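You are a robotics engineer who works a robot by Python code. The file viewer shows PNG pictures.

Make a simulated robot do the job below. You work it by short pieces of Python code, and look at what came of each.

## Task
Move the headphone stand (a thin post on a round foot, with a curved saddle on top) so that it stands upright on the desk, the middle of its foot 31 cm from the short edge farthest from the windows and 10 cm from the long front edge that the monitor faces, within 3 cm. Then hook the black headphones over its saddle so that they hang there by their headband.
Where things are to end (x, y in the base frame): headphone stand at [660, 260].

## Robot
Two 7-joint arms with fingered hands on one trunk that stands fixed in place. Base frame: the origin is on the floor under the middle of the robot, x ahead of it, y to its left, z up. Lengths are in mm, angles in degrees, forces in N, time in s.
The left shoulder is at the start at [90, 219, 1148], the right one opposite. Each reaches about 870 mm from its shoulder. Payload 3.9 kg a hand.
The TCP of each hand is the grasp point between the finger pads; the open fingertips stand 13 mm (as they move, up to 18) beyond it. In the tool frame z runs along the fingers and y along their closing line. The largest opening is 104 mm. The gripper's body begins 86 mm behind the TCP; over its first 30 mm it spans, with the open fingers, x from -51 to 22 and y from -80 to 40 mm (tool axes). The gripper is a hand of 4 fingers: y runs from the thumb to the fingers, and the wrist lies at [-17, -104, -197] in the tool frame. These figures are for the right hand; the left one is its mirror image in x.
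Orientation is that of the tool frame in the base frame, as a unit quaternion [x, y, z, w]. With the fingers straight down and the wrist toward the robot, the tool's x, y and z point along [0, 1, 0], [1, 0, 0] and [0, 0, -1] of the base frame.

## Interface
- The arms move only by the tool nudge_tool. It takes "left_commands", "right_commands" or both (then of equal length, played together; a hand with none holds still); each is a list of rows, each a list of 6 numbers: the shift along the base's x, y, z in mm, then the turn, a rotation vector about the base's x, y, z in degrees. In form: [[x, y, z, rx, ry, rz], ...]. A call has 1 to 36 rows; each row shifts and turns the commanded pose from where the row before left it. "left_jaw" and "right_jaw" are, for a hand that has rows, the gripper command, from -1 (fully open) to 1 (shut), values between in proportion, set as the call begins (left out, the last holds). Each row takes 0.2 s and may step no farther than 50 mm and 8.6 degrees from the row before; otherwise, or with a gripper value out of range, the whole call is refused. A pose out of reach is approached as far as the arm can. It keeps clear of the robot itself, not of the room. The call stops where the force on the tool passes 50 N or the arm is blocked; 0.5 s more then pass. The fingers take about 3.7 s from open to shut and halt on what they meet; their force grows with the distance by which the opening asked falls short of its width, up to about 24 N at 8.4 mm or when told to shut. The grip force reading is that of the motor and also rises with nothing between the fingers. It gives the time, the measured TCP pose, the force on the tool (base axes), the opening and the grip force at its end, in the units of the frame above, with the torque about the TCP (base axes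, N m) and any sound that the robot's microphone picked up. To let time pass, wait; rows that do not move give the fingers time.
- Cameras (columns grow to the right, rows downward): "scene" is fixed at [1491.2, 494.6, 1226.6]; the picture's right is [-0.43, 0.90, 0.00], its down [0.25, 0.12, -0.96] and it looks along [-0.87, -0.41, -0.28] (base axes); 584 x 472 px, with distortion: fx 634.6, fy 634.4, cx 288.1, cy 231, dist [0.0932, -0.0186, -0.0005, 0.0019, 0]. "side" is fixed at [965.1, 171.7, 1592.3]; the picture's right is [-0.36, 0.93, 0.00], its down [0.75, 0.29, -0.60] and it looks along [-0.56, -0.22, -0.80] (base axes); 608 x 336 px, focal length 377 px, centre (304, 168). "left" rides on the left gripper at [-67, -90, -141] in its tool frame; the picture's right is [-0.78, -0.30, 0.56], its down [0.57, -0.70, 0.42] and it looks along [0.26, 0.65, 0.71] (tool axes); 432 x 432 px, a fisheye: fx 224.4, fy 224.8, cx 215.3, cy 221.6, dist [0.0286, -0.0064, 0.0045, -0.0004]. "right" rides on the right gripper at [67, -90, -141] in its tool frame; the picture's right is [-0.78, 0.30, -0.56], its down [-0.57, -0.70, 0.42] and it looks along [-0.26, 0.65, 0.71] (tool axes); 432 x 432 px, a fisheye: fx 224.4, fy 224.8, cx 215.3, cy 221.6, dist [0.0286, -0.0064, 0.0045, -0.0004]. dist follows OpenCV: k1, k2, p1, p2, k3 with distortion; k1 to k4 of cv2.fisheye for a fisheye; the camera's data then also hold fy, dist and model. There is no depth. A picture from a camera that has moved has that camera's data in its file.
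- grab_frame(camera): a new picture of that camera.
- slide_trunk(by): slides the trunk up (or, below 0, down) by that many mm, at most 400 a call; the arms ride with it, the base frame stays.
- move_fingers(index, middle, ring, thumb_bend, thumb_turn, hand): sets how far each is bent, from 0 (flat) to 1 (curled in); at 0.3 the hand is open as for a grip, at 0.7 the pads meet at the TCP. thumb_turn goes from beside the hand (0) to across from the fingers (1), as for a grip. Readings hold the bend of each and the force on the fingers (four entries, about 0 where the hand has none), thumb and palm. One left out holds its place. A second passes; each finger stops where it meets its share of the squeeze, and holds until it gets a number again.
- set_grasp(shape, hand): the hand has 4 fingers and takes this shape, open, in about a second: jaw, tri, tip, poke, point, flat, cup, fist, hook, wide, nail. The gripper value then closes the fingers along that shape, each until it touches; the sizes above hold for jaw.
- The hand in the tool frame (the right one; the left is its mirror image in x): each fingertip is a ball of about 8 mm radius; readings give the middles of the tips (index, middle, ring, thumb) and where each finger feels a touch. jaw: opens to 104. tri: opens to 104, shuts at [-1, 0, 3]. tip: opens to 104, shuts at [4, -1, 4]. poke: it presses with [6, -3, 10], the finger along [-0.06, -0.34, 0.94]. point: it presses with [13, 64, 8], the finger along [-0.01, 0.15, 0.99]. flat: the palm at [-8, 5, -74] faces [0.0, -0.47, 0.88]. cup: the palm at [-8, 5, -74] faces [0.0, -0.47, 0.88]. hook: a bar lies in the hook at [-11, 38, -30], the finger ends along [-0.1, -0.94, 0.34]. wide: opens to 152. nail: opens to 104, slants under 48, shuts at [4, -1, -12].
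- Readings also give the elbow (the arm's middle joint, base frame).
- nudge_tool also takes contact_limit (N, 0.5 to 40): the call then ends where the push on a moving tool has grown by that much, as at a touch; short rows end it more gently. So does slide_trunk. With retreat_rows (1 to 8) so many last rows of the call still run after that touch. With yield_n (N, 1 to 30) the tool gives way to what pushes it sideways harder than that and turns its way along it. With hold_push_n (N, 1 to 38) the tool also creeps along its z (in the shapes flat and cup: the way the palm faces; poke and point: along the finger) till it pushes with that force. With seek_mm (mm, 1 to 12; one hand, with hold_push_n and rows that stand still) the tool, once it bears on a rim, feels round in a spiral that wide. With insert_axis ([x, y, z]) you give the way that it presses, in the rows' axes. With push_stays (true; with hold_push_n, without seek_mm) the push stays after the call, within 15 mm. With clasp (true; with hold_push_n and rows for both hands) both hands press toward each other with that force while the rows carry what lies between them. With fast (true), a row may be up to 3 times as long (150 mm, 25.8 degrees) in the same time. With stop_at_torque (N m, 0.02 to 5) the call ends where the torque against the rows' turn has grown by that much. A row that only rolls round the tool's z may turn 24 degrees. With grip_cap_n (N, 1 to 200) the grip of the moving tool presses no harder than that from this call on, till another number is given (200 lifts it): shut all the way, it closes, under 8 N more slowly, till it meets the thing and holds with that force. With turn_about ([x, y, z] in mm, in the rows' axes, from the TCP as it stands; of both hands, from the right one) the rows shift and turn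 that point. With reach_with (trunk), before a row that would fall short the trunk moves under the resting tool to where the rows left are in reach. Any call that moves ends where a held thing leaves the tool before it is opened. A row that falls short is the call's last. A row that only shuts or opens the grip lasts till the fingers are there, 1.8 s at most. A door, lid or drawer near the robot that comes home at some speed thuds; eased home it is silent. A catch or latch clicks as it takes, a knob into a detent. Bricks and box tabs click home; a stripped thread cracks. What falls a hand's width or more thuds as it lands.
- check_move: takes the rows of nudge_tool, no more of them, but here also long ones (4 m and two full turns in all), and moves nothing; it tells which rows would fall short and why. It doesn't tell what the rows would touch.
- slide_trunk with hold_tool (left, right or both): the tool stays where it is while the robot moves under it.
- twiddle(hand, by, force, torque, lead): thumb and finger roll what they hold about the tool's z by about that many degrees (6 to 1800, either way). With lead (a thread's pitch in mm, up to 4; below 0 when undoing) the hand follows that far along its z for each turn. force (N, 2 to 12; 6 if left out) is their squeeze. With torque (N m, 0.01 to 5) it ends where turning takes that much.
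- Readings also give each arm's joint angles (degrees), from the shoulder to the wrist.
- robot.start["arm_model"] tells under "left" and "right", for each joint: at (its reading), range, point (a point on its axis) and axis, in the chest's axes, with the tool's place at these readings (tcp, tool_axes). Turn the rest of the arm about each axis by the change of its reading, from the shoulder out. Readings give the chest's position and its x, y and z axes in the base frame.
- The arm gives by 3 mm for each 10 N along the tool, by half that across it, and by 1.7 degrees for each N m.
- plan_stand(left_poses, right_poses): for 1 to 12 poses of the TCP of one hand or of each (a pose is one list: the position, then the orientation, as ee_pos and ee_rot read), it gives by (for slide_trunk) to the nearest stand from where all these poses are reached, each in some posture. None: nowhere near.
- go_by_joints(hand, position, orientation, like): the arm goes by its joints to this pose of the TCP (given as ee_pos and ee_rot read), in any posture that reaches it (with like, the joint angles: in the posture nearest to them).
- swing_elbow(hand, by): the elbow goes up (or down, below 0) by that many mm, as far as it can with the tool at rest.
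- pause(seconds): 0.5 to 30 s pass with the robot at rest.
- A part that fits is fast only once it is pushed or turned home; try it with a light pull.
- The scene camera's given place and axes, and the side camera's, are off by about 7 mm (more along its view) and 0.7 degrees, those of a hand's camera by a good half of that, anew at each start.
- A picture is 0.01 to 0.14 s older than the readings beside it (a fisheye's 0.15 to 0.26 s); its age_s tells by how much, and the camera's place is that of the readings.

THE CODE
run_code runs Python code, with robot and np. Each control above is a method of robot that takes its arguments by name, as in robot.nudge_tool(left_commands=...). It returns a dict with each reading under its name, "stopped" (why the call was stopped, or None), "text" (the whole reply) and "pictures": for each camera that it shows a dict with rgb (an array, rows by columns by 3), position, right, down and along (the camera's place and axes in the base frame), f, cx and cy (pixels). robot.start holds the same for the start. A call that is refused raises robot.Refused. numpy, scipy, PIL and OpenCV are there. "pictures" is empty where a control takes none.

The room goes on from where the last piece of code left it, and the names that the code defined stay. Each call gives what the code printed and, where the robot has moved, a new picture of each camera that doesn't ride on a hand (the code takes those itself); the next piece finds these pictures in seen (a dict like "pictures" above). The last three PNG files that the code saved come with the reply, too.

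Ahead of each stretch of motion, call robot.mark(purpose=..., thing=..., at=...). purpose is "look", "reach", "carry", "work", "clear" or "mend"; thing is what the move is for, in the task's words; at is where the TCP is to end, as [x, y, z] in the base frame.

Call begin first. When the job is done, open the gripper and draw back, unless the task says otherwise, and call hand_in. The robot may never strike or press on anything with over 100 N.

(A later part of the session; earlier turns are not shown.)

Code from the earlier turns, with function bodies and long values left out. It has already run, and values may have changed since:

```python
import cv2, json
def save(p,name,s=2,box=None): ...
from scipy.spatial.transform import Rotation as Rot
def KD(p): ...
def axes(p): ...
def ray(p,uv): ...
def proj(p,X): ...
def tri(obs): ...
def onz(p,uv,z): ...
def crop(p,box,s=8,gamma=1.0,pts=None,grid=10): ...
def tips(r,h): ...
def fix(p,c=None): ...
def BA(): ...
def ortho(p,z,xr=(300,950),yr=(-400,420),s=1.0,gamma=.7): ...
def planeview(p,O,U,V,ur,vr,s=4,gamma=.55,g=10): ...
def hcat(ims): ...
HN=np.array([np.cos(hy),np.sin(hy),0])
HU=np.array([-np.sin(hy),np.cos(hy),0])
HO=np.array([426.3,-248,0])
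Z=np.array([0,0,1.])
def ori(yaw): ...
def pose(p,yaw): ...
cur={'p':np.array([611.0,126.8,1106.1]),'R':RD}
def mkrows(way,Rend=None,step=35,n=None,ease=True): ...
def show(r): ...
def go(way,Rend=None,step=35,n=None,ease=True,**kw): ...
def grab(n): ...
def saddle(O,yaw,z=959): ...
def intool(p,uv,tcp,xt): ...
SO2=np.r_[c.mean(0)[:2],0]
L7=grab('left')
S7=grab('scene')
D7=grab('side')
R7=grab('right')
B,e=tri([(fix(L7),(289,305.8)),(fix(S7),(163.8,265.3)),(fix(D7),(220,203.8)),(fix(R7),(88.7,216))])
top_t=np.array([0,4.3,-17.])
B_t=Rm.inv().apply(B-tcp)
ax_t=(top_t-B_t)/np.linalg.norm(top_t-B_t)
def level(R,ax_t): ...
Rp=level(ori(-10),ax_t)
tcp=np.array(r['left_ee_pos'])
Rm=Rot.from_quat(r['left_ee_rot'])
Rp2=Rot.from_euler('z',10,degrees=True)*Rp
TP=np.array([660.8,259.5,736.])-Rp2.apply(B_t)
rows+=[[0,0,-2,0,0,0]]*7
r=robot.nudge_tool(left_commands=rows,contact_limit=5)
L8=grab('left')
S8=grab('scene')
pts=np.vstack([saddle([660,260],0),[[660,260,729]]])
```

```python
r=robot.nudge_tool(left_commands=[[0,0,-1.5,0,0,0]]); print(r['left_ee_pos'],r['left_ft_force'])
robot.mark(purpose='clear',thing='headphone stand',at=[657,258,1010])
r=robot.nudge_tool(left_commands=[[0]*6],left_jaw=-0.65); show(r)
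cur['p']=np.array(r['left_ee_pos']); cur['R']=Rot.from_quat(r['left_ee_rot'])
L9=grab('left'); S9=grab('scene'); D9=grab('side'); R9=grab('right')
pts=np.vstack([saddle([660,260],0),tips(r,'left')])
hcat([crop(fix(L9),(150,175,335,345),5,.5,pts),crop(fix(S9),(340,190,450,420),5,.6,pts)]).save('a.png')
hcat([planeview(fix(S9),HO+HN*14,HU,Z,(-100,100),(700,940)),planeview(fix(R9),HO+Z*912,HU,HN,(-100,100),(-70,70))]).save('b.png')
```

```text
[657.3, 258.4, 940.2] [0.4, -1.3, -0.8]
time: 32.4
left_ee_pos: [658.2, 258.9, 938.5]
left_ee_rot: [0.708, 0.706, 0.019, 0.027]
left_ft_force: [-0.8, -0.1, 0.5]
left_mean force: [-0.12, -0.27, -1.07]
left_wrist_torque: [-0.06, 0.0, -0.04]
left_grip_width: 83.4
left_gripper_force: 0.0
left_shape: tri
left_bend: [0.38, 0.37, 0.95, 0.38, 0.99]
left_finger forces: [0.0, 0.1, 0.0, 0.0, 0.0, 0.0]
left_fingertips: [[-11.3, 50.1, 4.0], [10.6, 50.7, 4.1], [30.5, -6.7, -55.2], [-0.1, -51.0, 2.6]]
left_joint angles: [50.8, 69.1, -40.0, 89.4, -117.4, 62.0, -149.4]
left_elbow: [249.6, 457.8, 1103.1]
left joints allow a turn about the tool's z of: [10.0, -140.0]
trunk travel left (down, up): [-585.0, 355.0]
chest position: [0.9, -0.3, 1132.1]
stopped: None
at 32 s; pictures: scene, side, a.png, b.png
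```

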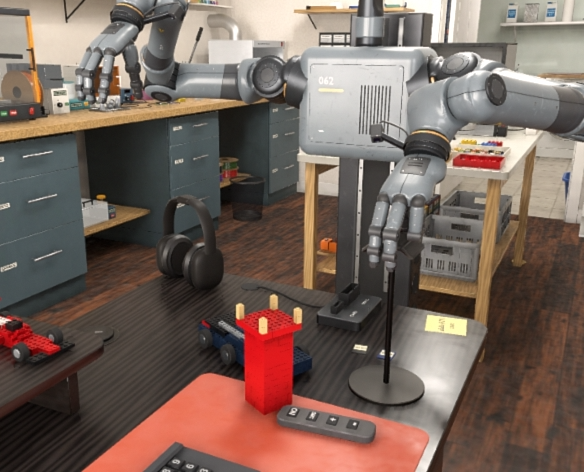

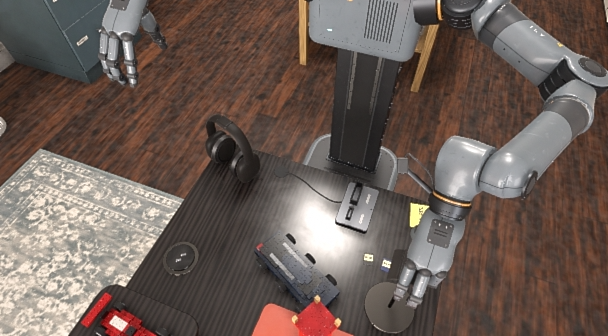

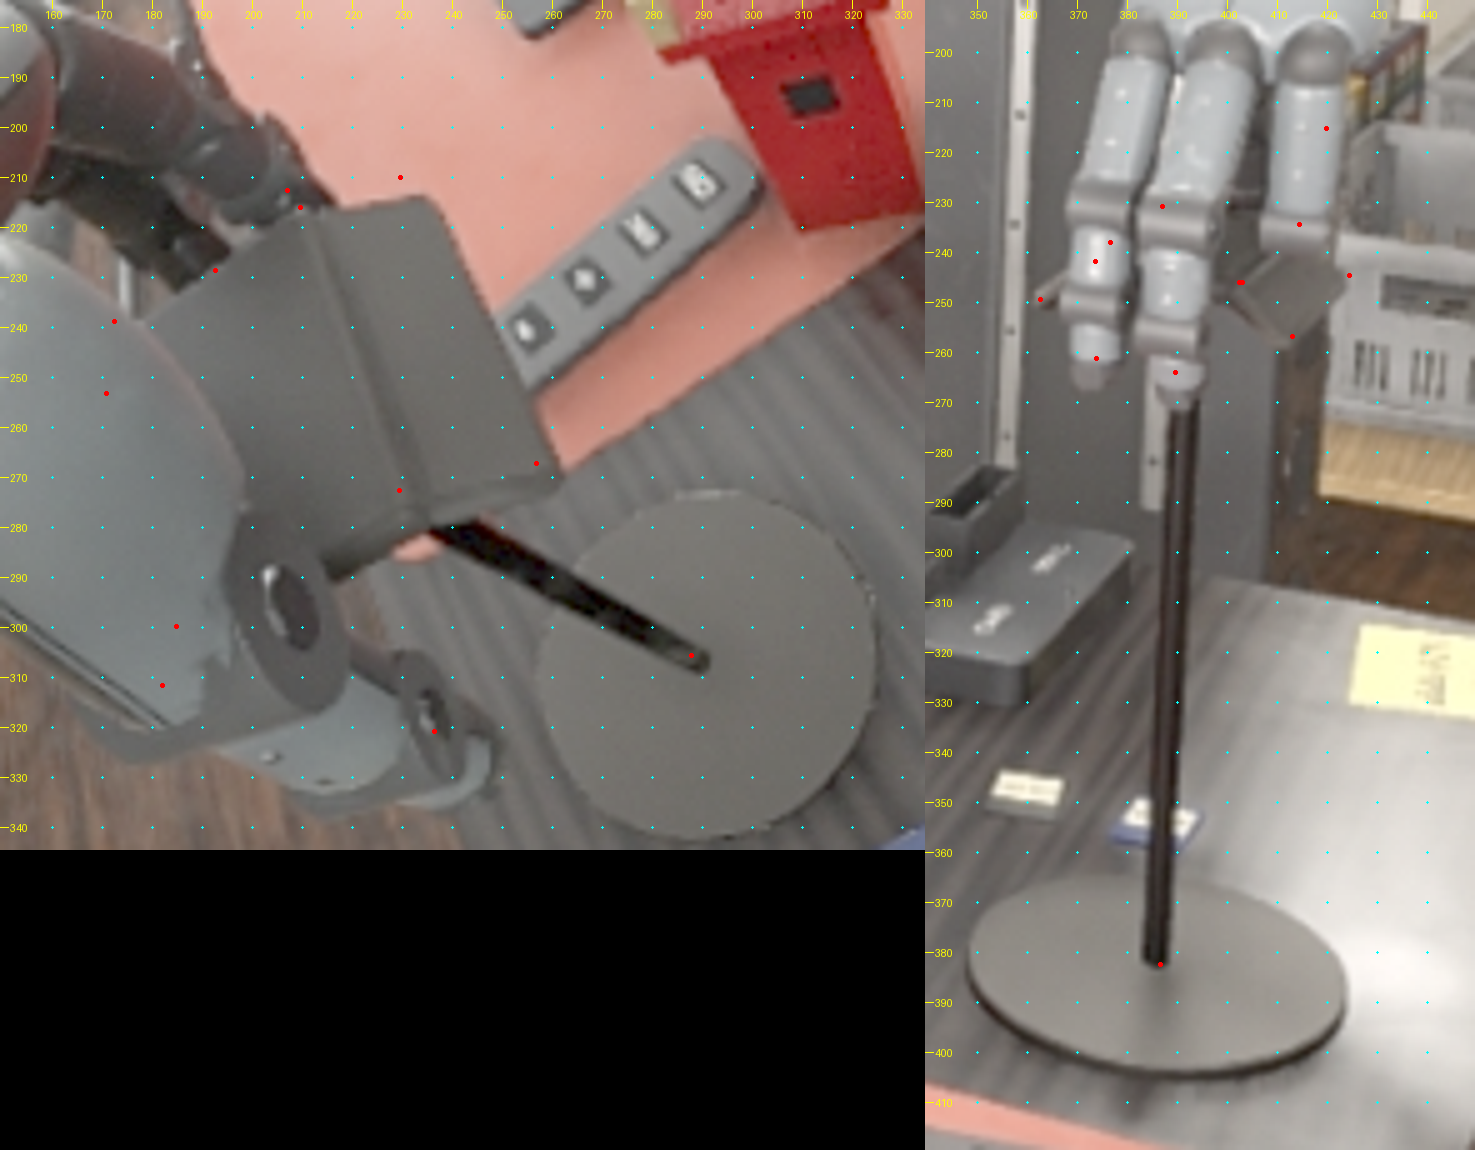

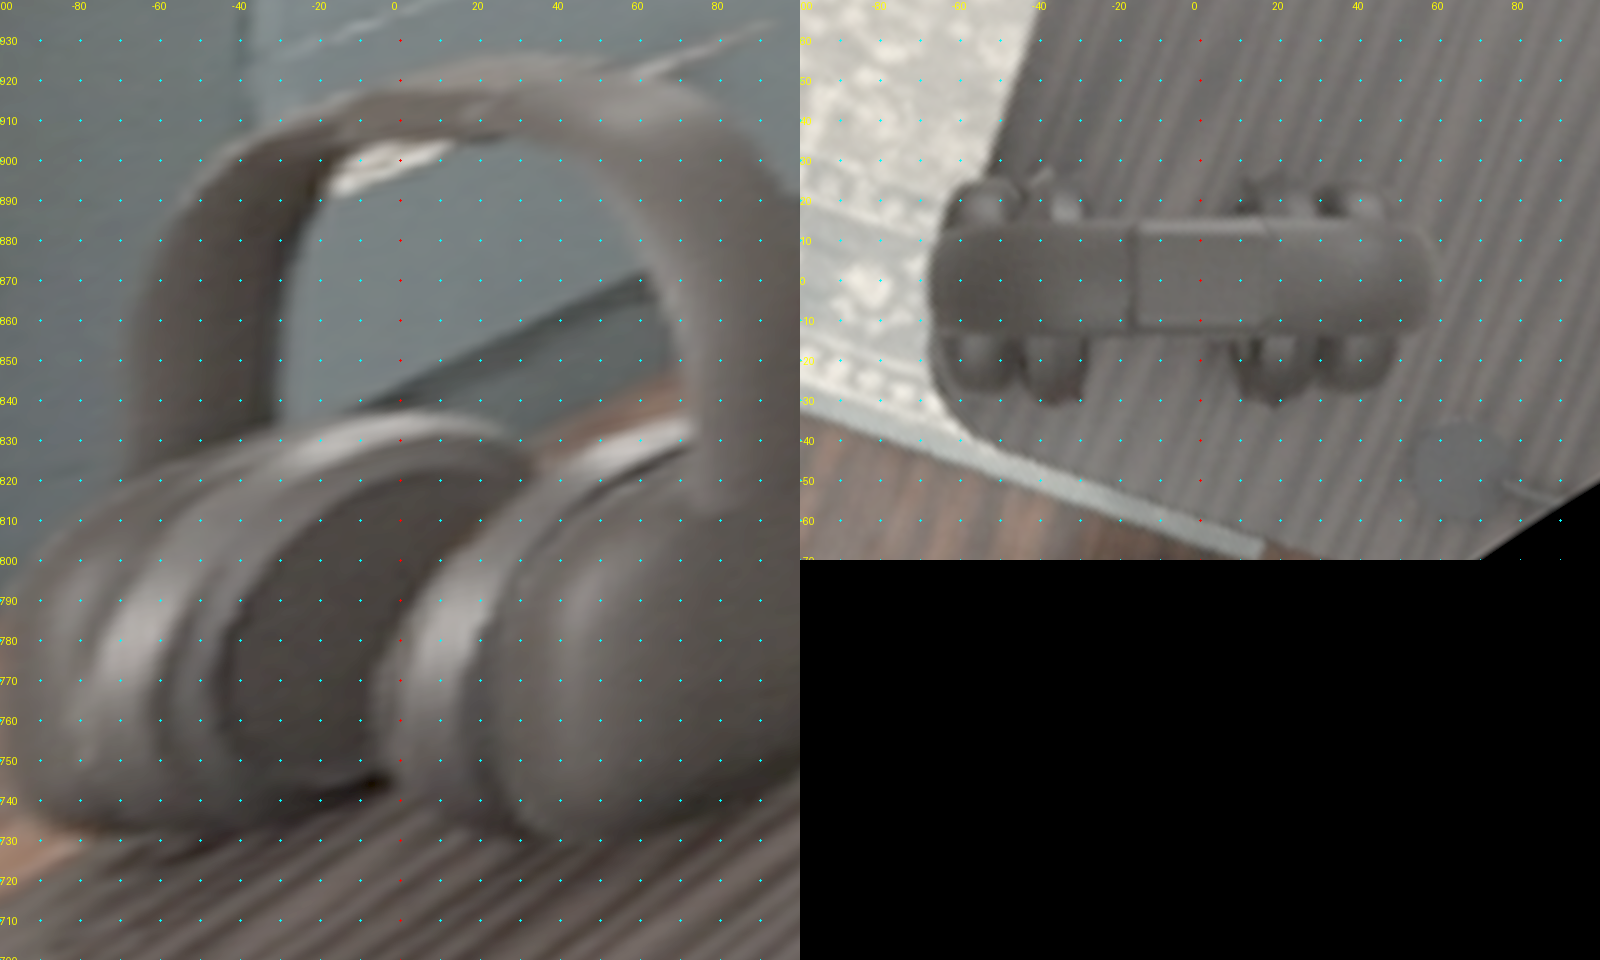

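```python
r=go([[657,258.5,995]],step=22)
robot.mark(purpose='reach',thing='black headphones',at=[426,-248,905])
r=go([[640,235,1025],[470,-120,1005],[426.5,-248,990],[426.5,-248,955]],ori(-19),step=46,left_jaw=-0.15)
LA=grab('left'); SA=grab('scene'); DA=grab('side'); RA=grab('right')
def crown(O,yaw,zt=915,zb=904):
    a=np.radians(yaw); N=np.array([np.cos(a),np.sin(a),0]); U=np.array([-np.sin(a),np.cos(a),0]); O=np.array([O[0],O[1],0])
    return np.array([O+N*n+U*u+Z*z for n in(-14,14) for u in(-16.5,16.5) for z in(zt,zb)])
pts=np.vstack([crown(HO,-19),tips(r,'left')])
hcat([crop(fix(LA),(180,200,340,380),5,.5,pts),crop(fix(SA),(140,145,230,235),9,.5,pts)]).save('a.png')
pts=saddle([659,258.5],0)
hcat([crop(fix(DA),(350,240,470,336),7,.5,pts),crop(fix(SA),(340,210,450,420),5,.6,pts)]).save('b.png')
```

```text
time: 33.6
left_ee_pos: [656.6, 258.7, 994.1]
left_ee_rot: [0.708, 0.706, 0.019, 0.027]
left_ft_force: [0.1, 0.2, 0.2]
left_wrist_torque: [0.02, 0.01, 0.01]
left_grip_width: 83.4
left_gripper_force: 0.2
left_shape: tri
left_bend: [0.38, 0.37, 0.95, 0.38, 0.99]
left_finger forces: [0.0, 0.0, 0.0, 0.0, 0.1, 0.0]
left_fingertips: [[-11.3, 50.1, 4.0], [10.6, 50.7, 4.1], [30.5, -6.7, -55.2], [-0.1, -51.0, 2.6]]
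left_joint angles: [55.3, 70.8, -38.1, 89.3, -113.7, 67.4, -151.0]
left_elbow: [252.0, 458.2, 1122.5]
left joints allow a turn about the tool's z of: [10.0, -140.0]
trunk travel left (down, up): [-585.0, 355.0]
chest position: [0.8, -0.4, 1132.1]
stopped: None
time: 37.7
left_ee_pos: [424.6, -248.8, 954.3]
left_ee_rot: [0.814, 0.58, 0.001, -0.004]
left_ft_force: [-0.3, -0.3, -0.4]
left_wrist_torque: [0.0, 0.05, 0.02]
left_grip_width: 59.4
left_gripper_force: 0.1
left_shape: tri
left_bend: [0.48, 0.47, 0.95, 0.47, 1.0]
left_finger forces: [0.0, 0.1, 0.0, 0.0, 0.0, 0.0]
left_fingertips: [[-9.9, 36.5, 4.1], [10.7, 37.4, 3.4], [30.5, -6.7, -55.2], [0.0, -40.1, 3.0]]
left_joint angles: [88.2, 6.8, -62.9, 84.6, -131.1, 88.9, -108.8]
left_elbow: [370.5, 142.1, 1132.4]
left joints allow a turn about the tool's z of: [50.0, -40.0]
trunk travel left (down, up): [-585.0, 355.0]
chest position: [-0.3, -1.1, 1131.3]
stopped: None
at 38 s; pictures: scene, side, a.png, b.png
```

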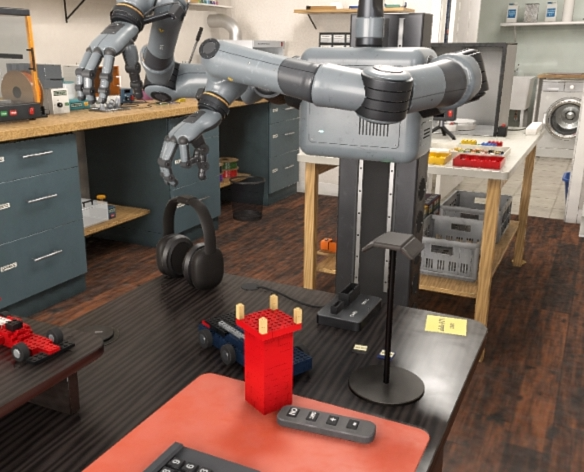

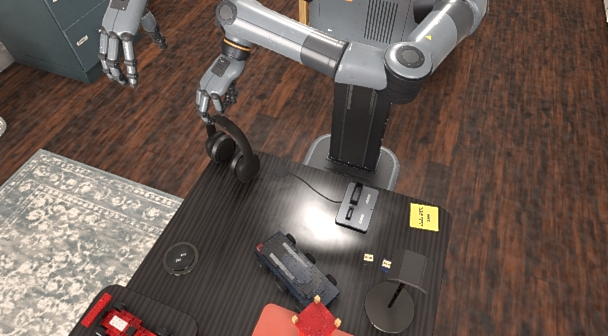

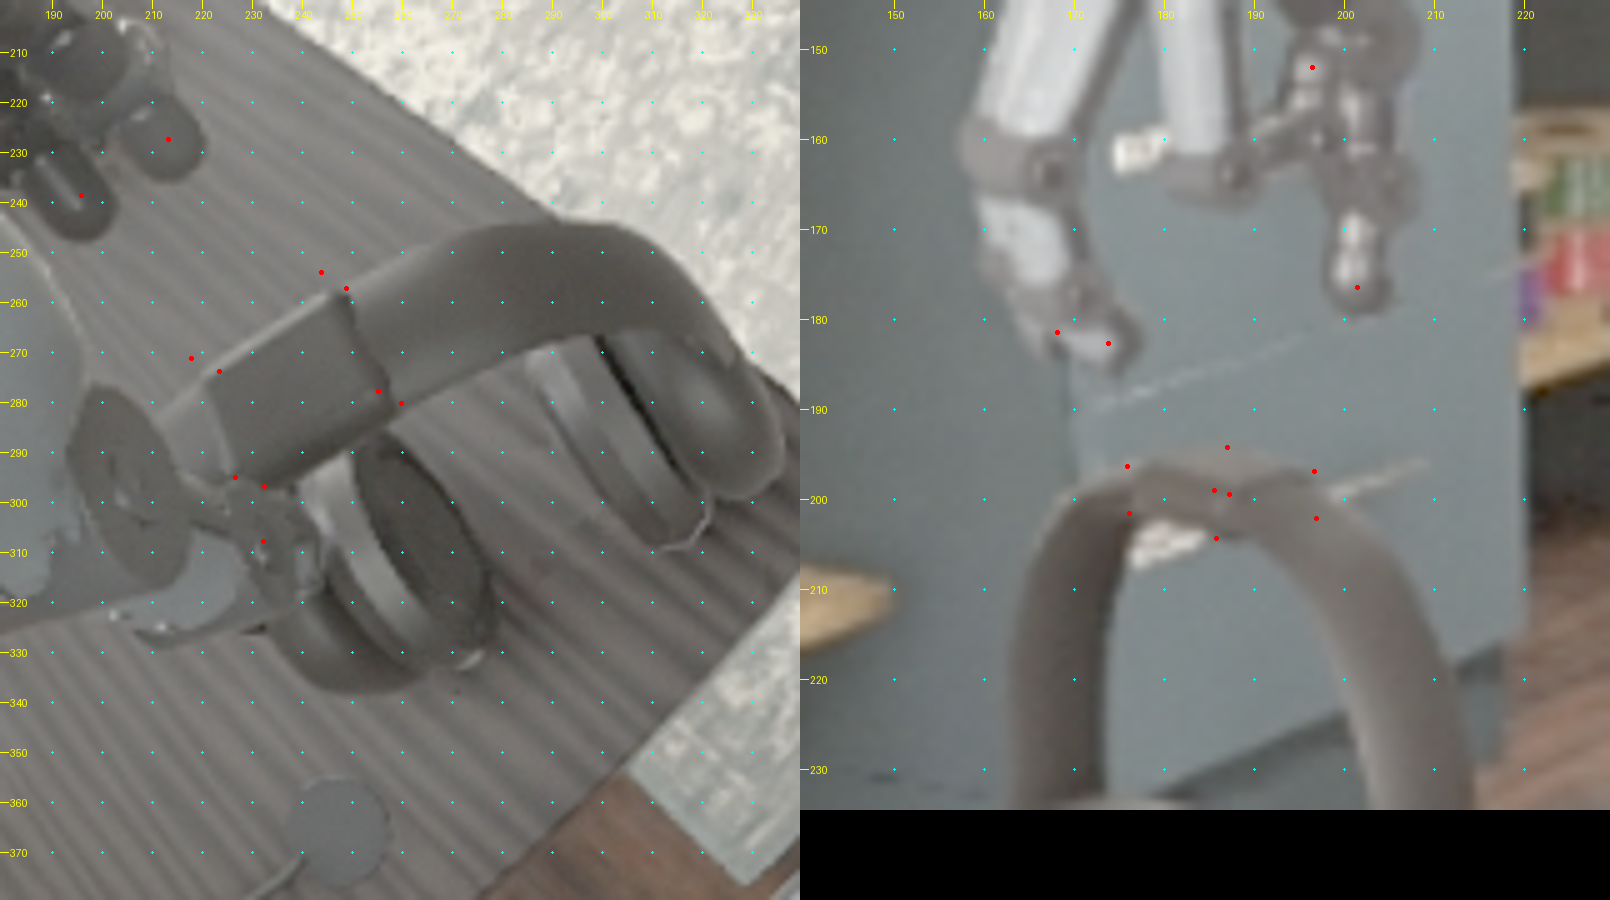

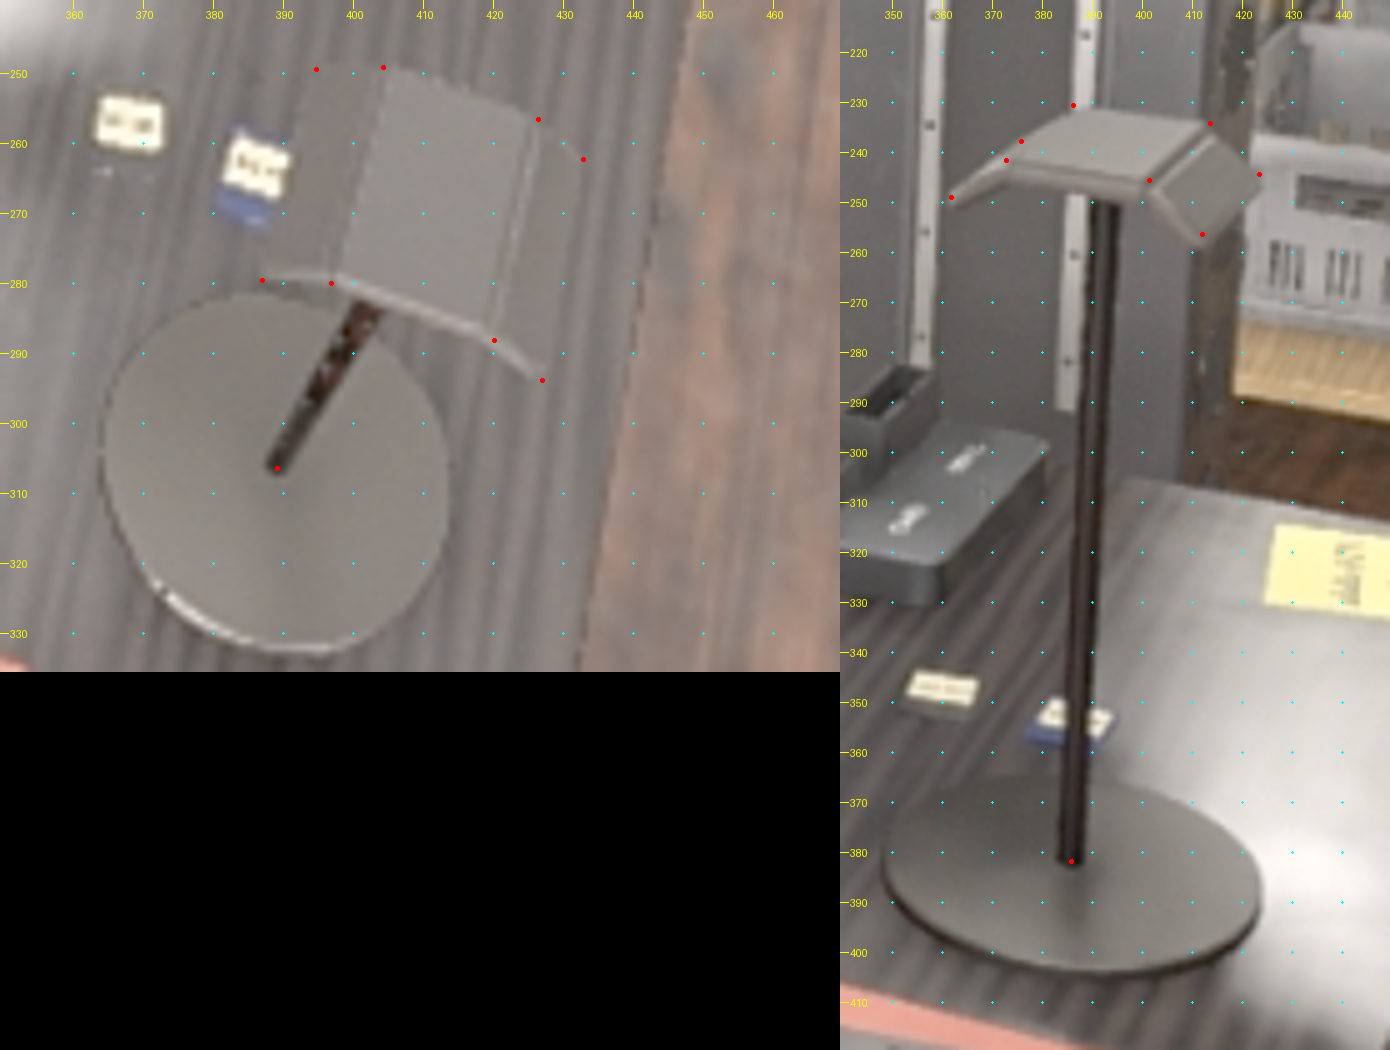

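```python
LB=grab('left'); SB=grab('scene')
print(LA['position'],LB['position'])
pts=crown(HO,-19,914,904)
hcat([crop(fix(LB),(205,240,280,310),11,.5,pts),crop(fix(SB),(165,185,210,215),16,.5,pts,5)]).save('a.png')
hcat([crop(fix(D9),(200,105,250,140),14,.5,pts,5),crop(fix(R9),(40,280,90,330),14,.5,pts,5)]).save('b.png')
```

```text
[ 317.1 -283.6 1095.2] [ 317.1 -283.6 1095.2]
at 38 s; pictures: a.png, b.png
```

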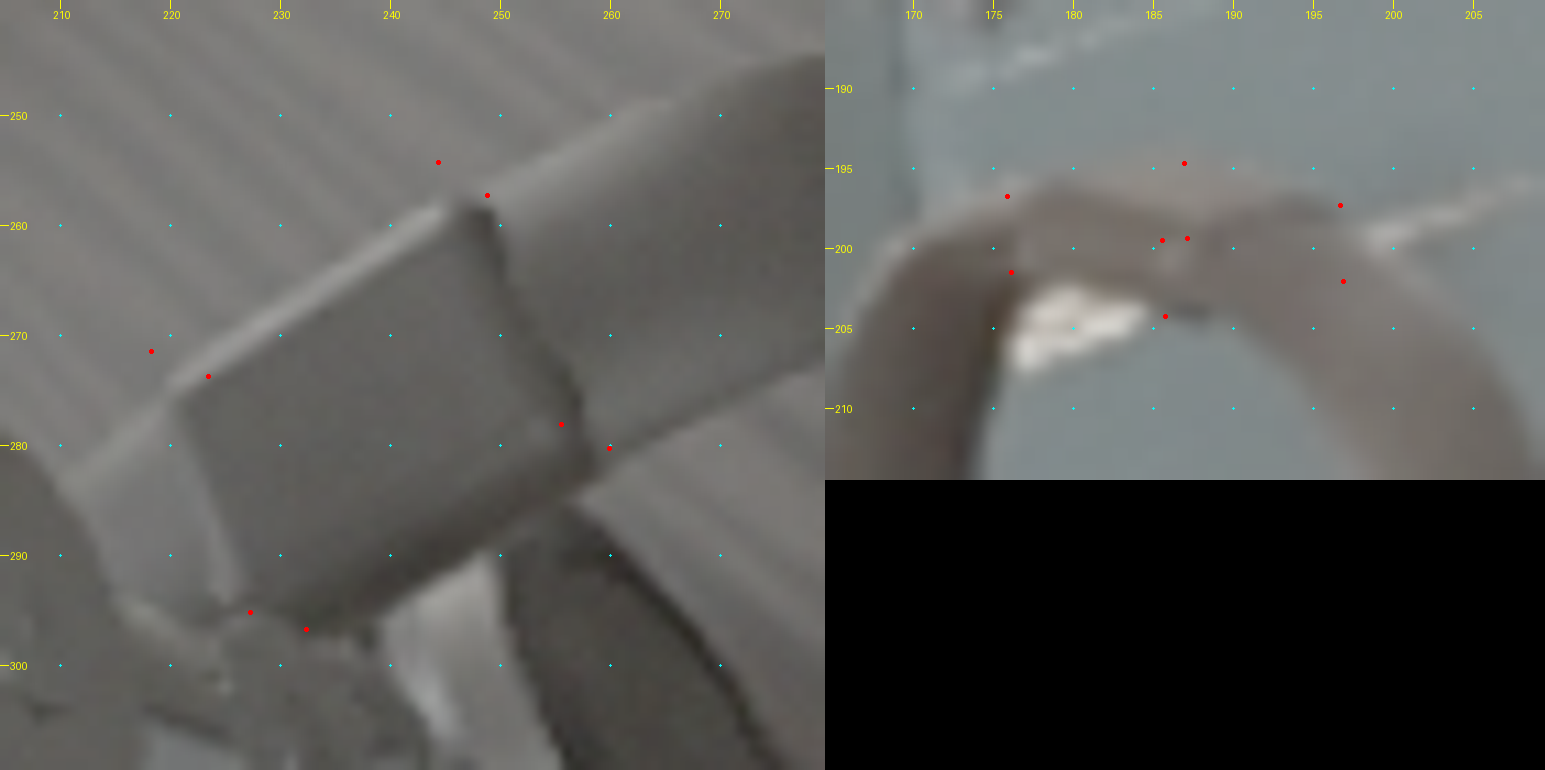

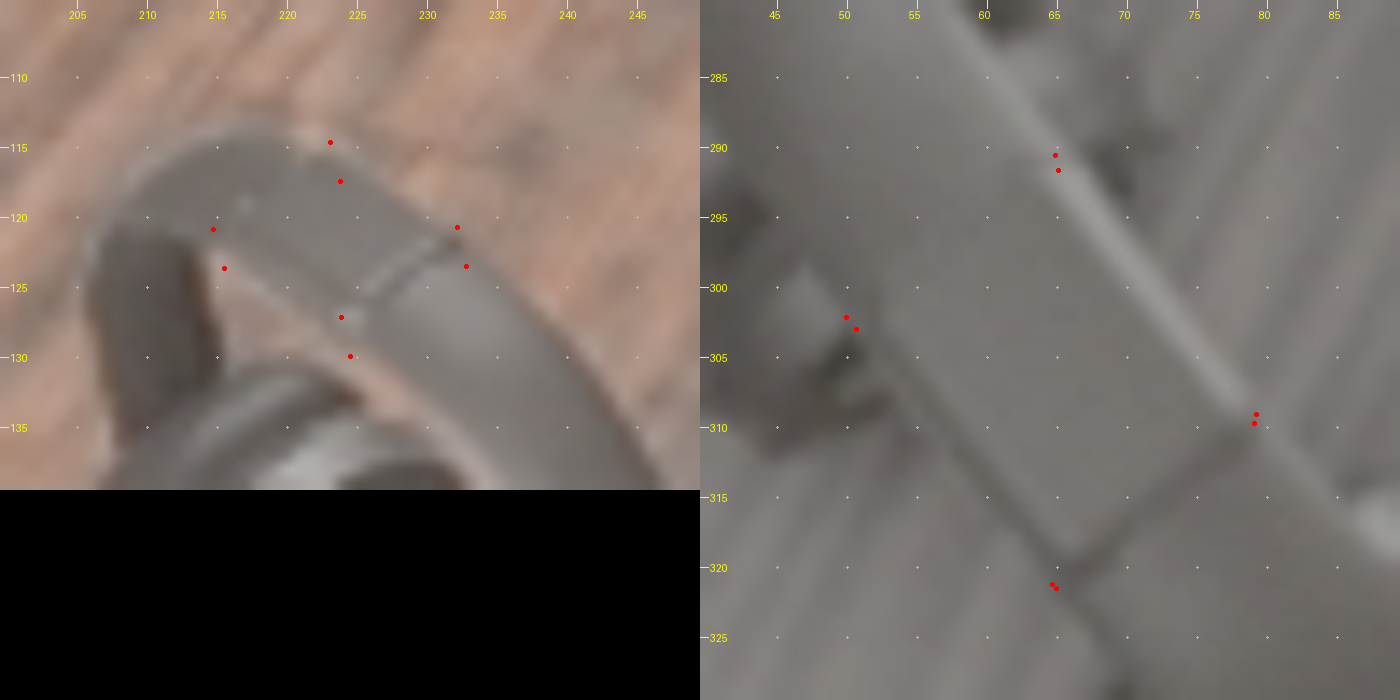

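```python
r=go([[426.3,-247.5,905]],step=18,left_jaw=0.1)
r=robot.nudge_tool(left_commands=[[0]*6],left_jaw=1); show(r)
LC=grab('left'); SC=grab('scene')
pts=np.vstack([crown([425.5,-247.7],-19,914,903.5),tips(r,'left')])
hcat([crop(fix(LC),(160,190,340,360),5,.5,pts),crop(fix(SC),(140,165,240,300),7,.5,pts)]).save('a.png')
```

```text
time: 38.9
left_ee_pos: [424.2, -248.4, 903.7]
left_ee_rot: [0.814, 0.581, 0.003, -0.003]
left_ft_force: [0.3, 0.2, -0.5]
left_wrist_torque: [0.0, -0.01, 0.02]
left_grip_width: 46.6
left_gripper_force: 0.0
left_shape: tri
left_bend: [0.52, 0.52, 0.95, 0.51, 1.0]
left_finger forces: [0.1, 0.0, 0.0, 0.0, 0.1, 0.0]
left_fingertips: [[-10.3, 30.6, 3.8], [10.6, 30.5, 4.4], [30.5, -6.7, -55.2], [0.5, -32.4, 2.6]]
left_joint angles: [85.0, 6.0, -68.1, 84.3, -134.1, 84.8, -106.1]
left_elbow: [370.3, 138.7, 1111.4]
left joints allow a turn about the tool's z of: [50.0, -40.0]
trunk travel left (down, up): [-585.0, 355.0]
chest position: [-0.3, -1.3, 1131.3]
stopped: None
time: 40.8
left_ee_pos: [424.0, -248.5, 903.8]
left_ee_rot: [0.814, 0.581, 0.003, -0.003]
left_ft_force: [0.1, -0.2, -0.1]
left_mean force: [-0.07, -0.24, 0.03]
left_wrist_torque: [-0.01, 0.0, -0.02]
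left_grip_width: 22.8
left_gripper_force: 24.5
left_shape: tri
left_bend: [0.62, 0.62, 0.99, 0.6, 1.0]
left_finger forces: [10.5, 12.0, 0.0, 0.0, 22.6, 0.1]
left_fingertips: [[-7.3, 18.9, 4.4], [10.6, 19.3, 4.1], [29.9, -7.2, -60.2], [0.3, -21.4, 3.4]]
left_touch: [[-7.7, 14.3, 3.7], [10.6, 13.8, 3.7], -, [-0.2, -15.9, 2.9]]
left_joint angles: [85.0, 6.0, -68.1, 84.3, -134.1, 84.9, -106.1]
left_elbow: [370.3, 138.7, 1111.4]
left joints allow a turn about the tool's z of: [50.0, -40.0]
trunk travel left (down, up): [-585.0, 355.0]
chest position: [-0.3, -1.3, 1131.3]
stopped: None
at 41 s; pictures: scene, side, a.png
```

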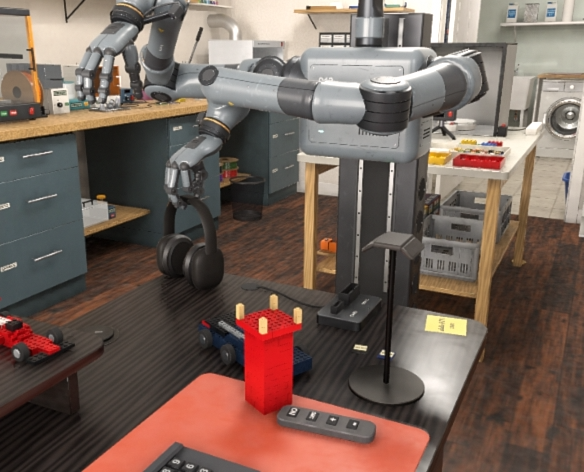

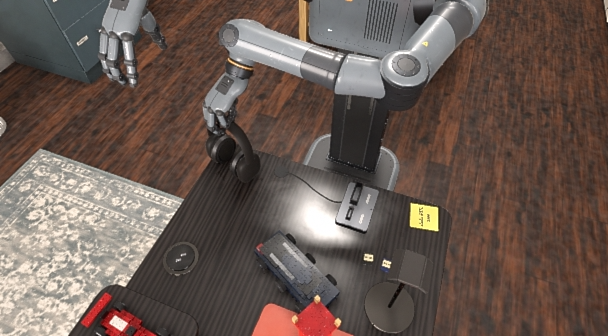

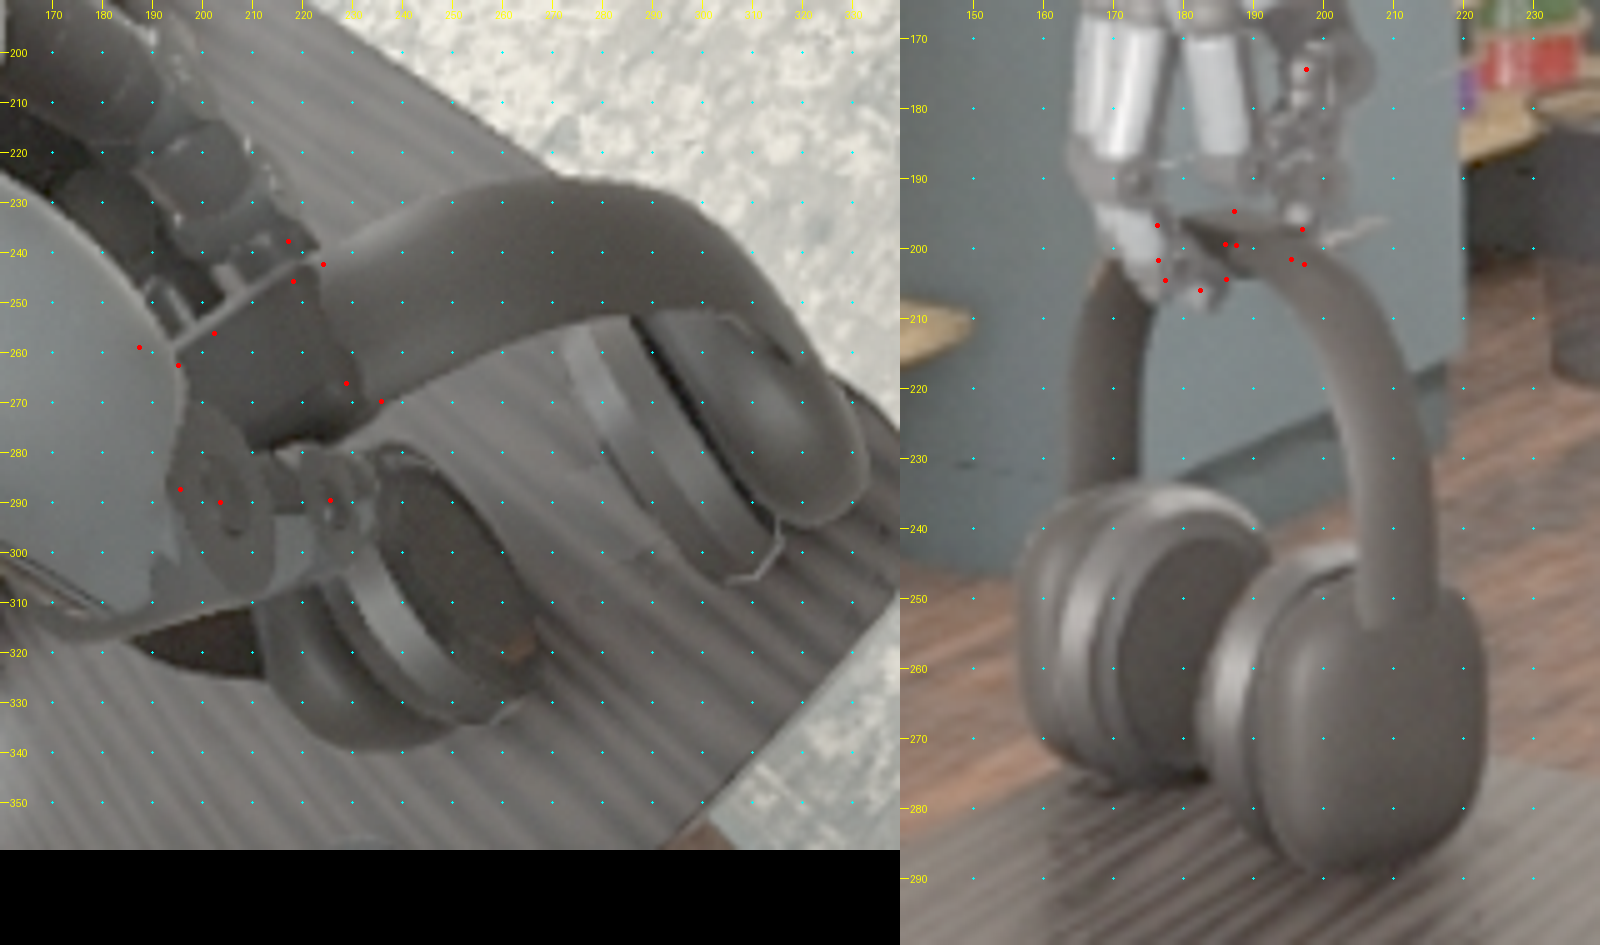

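```python
robot.mark(purpose='carry',thing='black headphones',at=[659,258.5,970])
r=robot.nudge_tool(left_commands=[[0,0,1.5,0,0,0]]*4); show(r); cur['p']=cur['p']+Z*6
LD=grab('left'); SD=grab('scene')
hcat([crop(fix(LC),(180,210,340,350),5,.5),crop(fix(LD),(180,210,340,350),5,.5)]).save('a.png')
hcat([crop(fix(SC),(140,165,240,300),7,.5),crop(fix(SD),(140,165,240,300),7,.5)]).save('b.png')
```

```text
time: 41.9
left_ee_pos: [424.8, -248.0, 908.6]
left_ee_rot: [0.814, 0.581, 0.003, -0.003]
left_ft_force: [0.5, -0.4, -3.0]
left_wrist_torque: [-0.04, 0.03, 0.0]
left_grip_width: 22.7
left_gripper_force: 24.1
left_shape: tri
left_bend: [0.62, 0.62, 1.0, 0.6, 1.0]
left_finger forces: [10.3, 11.8, 0.0, 0.1, 22.3, 0.0]
left_fingertips: [[-7.3, 18.9, 4.4], [10.6, 19.3, 4.1], [29.2, -4.9, -64.1], [0.3, -21.4, 3.4]]
left_touch: [[-8.1, 14.3, 3.4], [11.4, 13.7, 3.6], -, [0.6, -16.5, 2.7]]
left_joint angles: [84.4, 5.9, -67.0, 84.5, -134.7, 85.7, -106.9]
left_elbow: [368.0, 141.4, 1111.0]
left joints allow a turn about the tool's z of: [50.0, -40.0]
trunk travel left (down, up): [-585.0, 355.0]
chest position: [1.5, -0.4, 1130.9]
stopped: None
at 42 s; pictures: scene, side, a.png, b.png
```

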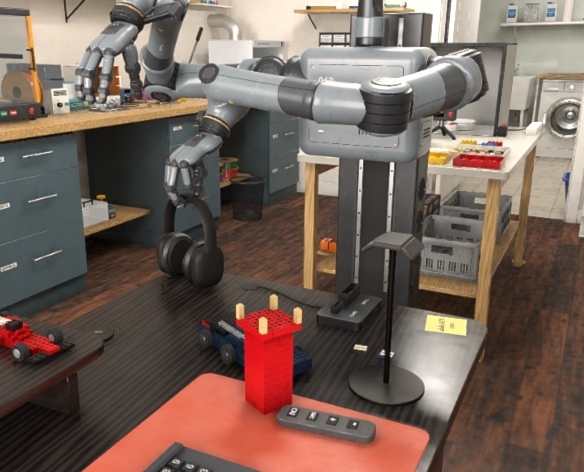

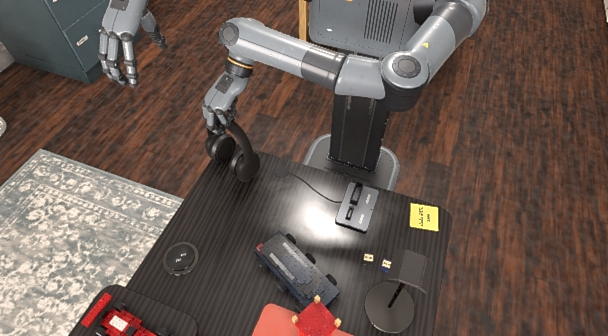

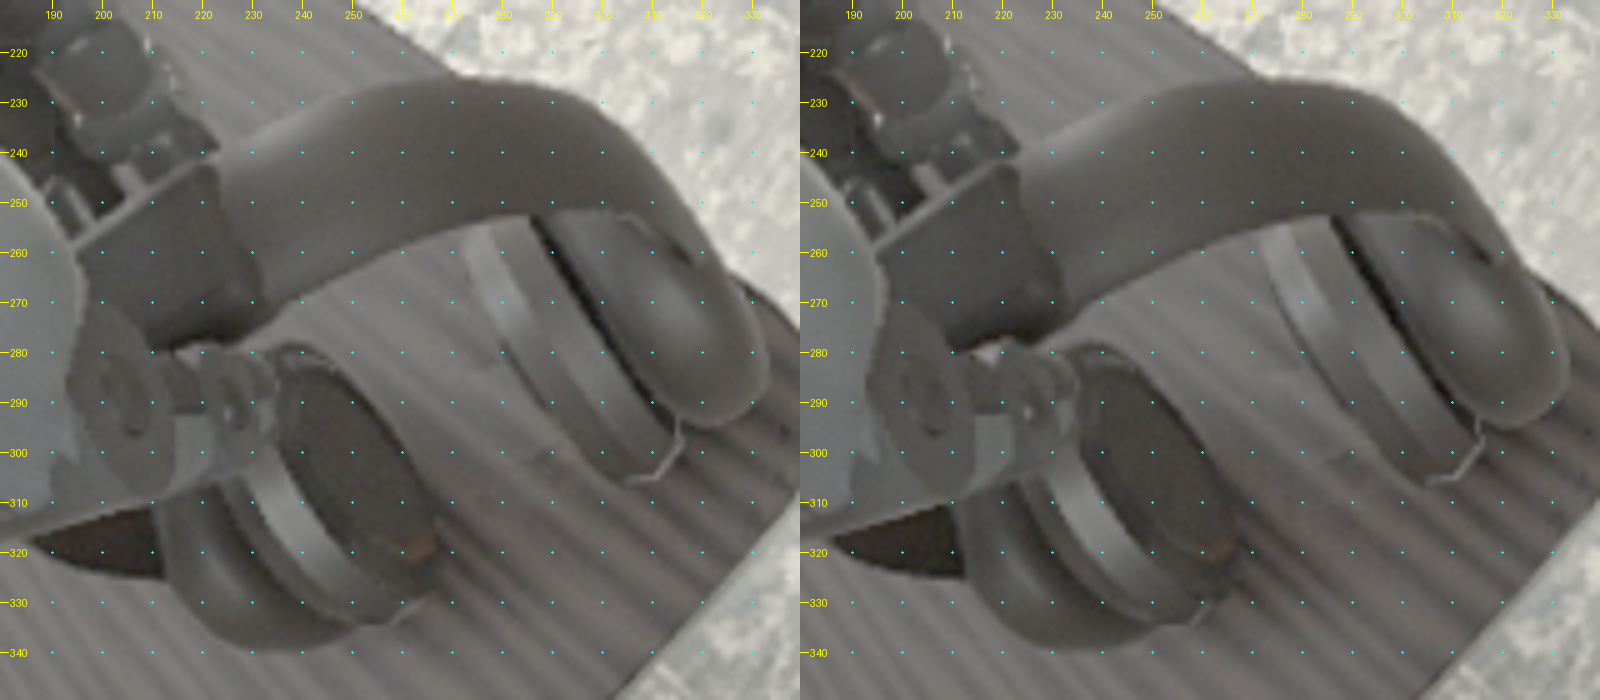

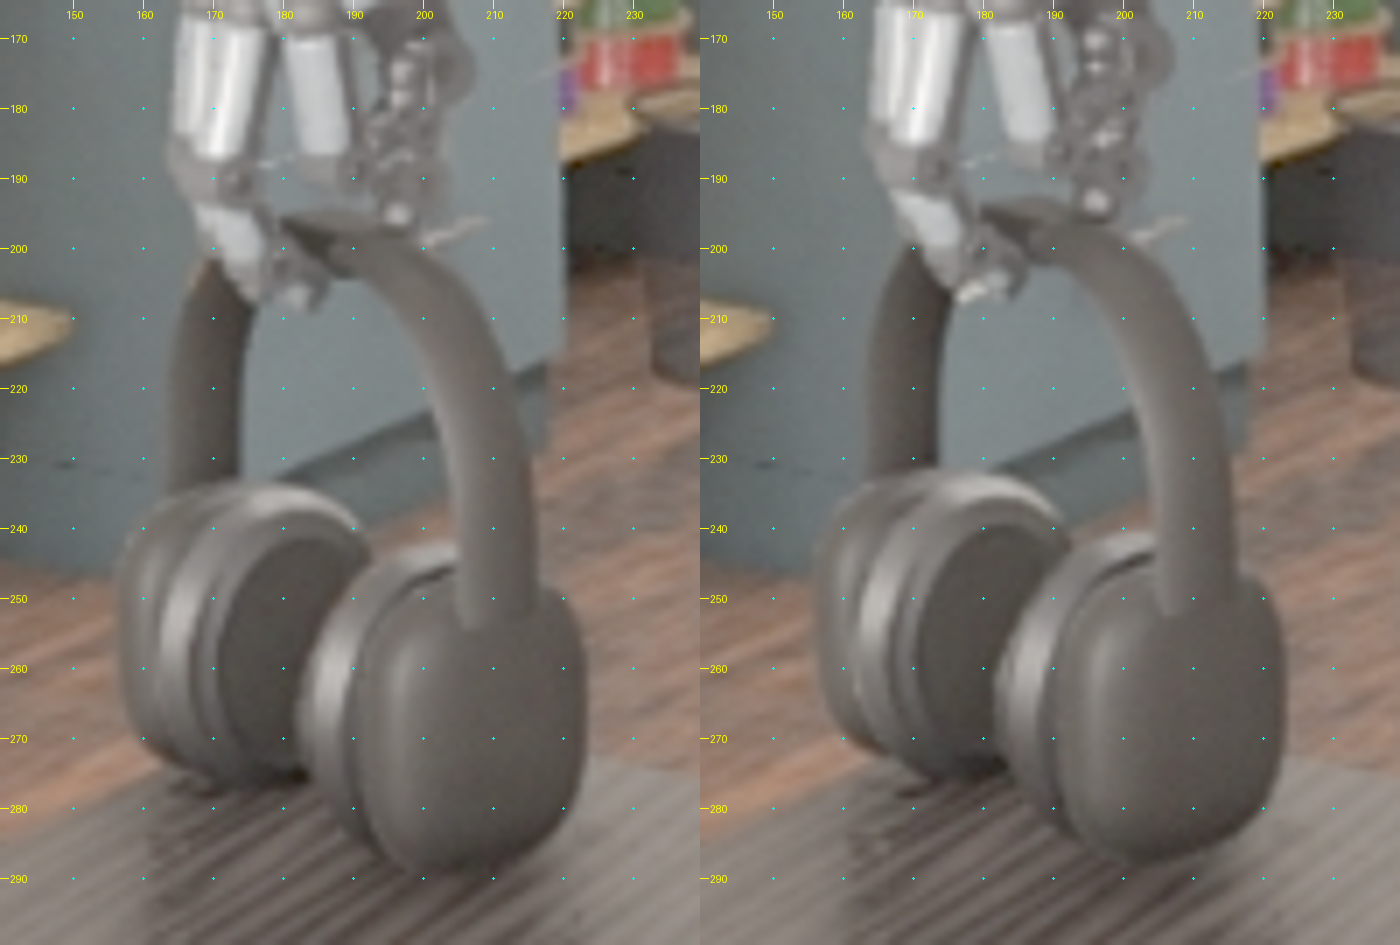

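```python
def shift(a,b,box=(236,228,330,300)):
    f=lambda p:cv2.cvtColor(np.asarray(p['rgb']),cv2.COLOR_RGB2GRAY).astype(np.float32)
    A,B=f(a),f(b); out=[]
    for pt in [(220,244),(228,266),(287,254),(305,280),(240,315)]:
        q,s,e=cv2.calcOpticalFlowPyrLK((A*2).clip(0,255).astype(np.uint8),(B*2*A[235:255,235:275].mean()/B[235:255,235:275].mean()).clip(0,255).astype(np.uint8),np.float32([[pt]]),None,winSize=(15,15),maxLevel=1)
        out.append(np.round(q[0,0]-pt,2).tolist())
    return out
r=robot.pause(seconds=1.5); LE=grab('left'); sh=shift(LD,LE); print(sh,shift(LC,LD),r['left_grip_width'],r.get('left_mean force'))
print(robot.check_move(left_commands=mkrows([[428,-246,975],[470,-50,1000],[525,258.5,997],[570,258.5,997]],ori(0),step=32)[0])['text'])
if np.median(np.abs(sh))<0.25:
    r=go([[428,-246,975],[470,-50,1000],[525,258.5,997],[570,258.5,997]],ori(0),step=32)
    LF=grab('left'); SF=grab('scene'); DF=grab('side'); print(shift(LE,LF))
    hcat([crop(fix(LF),(150,170,350,360),4,.5),crop(fix(SF),(320,160,460,410),4,.6)]).save('a.png')
```

```text
[[-0.02, -0.07], [0.01, -0.02], [-0.01, -0.04], [0.09, 0.04], [0.09, -0.07]] [[0.36, 0.26], [0.32, -0.18], [0.18, 0.18], [-0.03, -0.04], [-0.01, -0.1]] 22.7 [0.02, -0.1, -2.56]
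every row is in reach
left fingertips at the last pose, as now bent (base frame): [[588.0, 251.0, 992.0], [588.0, 270.0, 992.0], [564.0, 288.0, 1060.0], [547.0, 259.0, 993.0]]
time: 49.1
left_ee_pos: [567.9, 257.3, 995.2]
left_ee_rot: [0.705, 0.709, 0.0, -0.003]
left_ft_force: [-0.7, 0.6, -2.5]
left_wrist_torque: [0.02, 0.04, -0.01]
left_grip_width: 22.4
left_gripper_force: 24.2
left_shape: tri
left_bend: [0.62, 0.62, 1.0, 0.6, 1.0]
left_finger forces: [11.1, 11.0, 0.0, 0.1, 22.1, 0.0]
left_fingertips: [[-7.3, 18.9, 4.4], [10.6, 19.3, 4.1], [30.4, -4.4, -64.8], [-0.7, -21.7, 2.8]]
left_touch: [[-9.2, 13.9, 3.9], [10.9, 14.2, 3.7], -, [0.0, -16.4, 3.4]]
left_joint angles: [54.2, 86.3, -41.8, 106.6, -104.9, 67.5, -142.6]
left_elbow: [198.5, 488.7, 1168.5]
left joints allow a turn about the tool's z of: [20.0, -330.0]
trunk travel left (down, up): [-585.0, 355.0]
chest position: [0.7, -0.0, 1131.7]
stopped: None
[[-0.19, -0.13], [-0.17, 1.15], [0.45, -1.69], [-16.04, -27.95], [0.29, -1.13]]
at 49 s; pictures: scene, side, a.png
```

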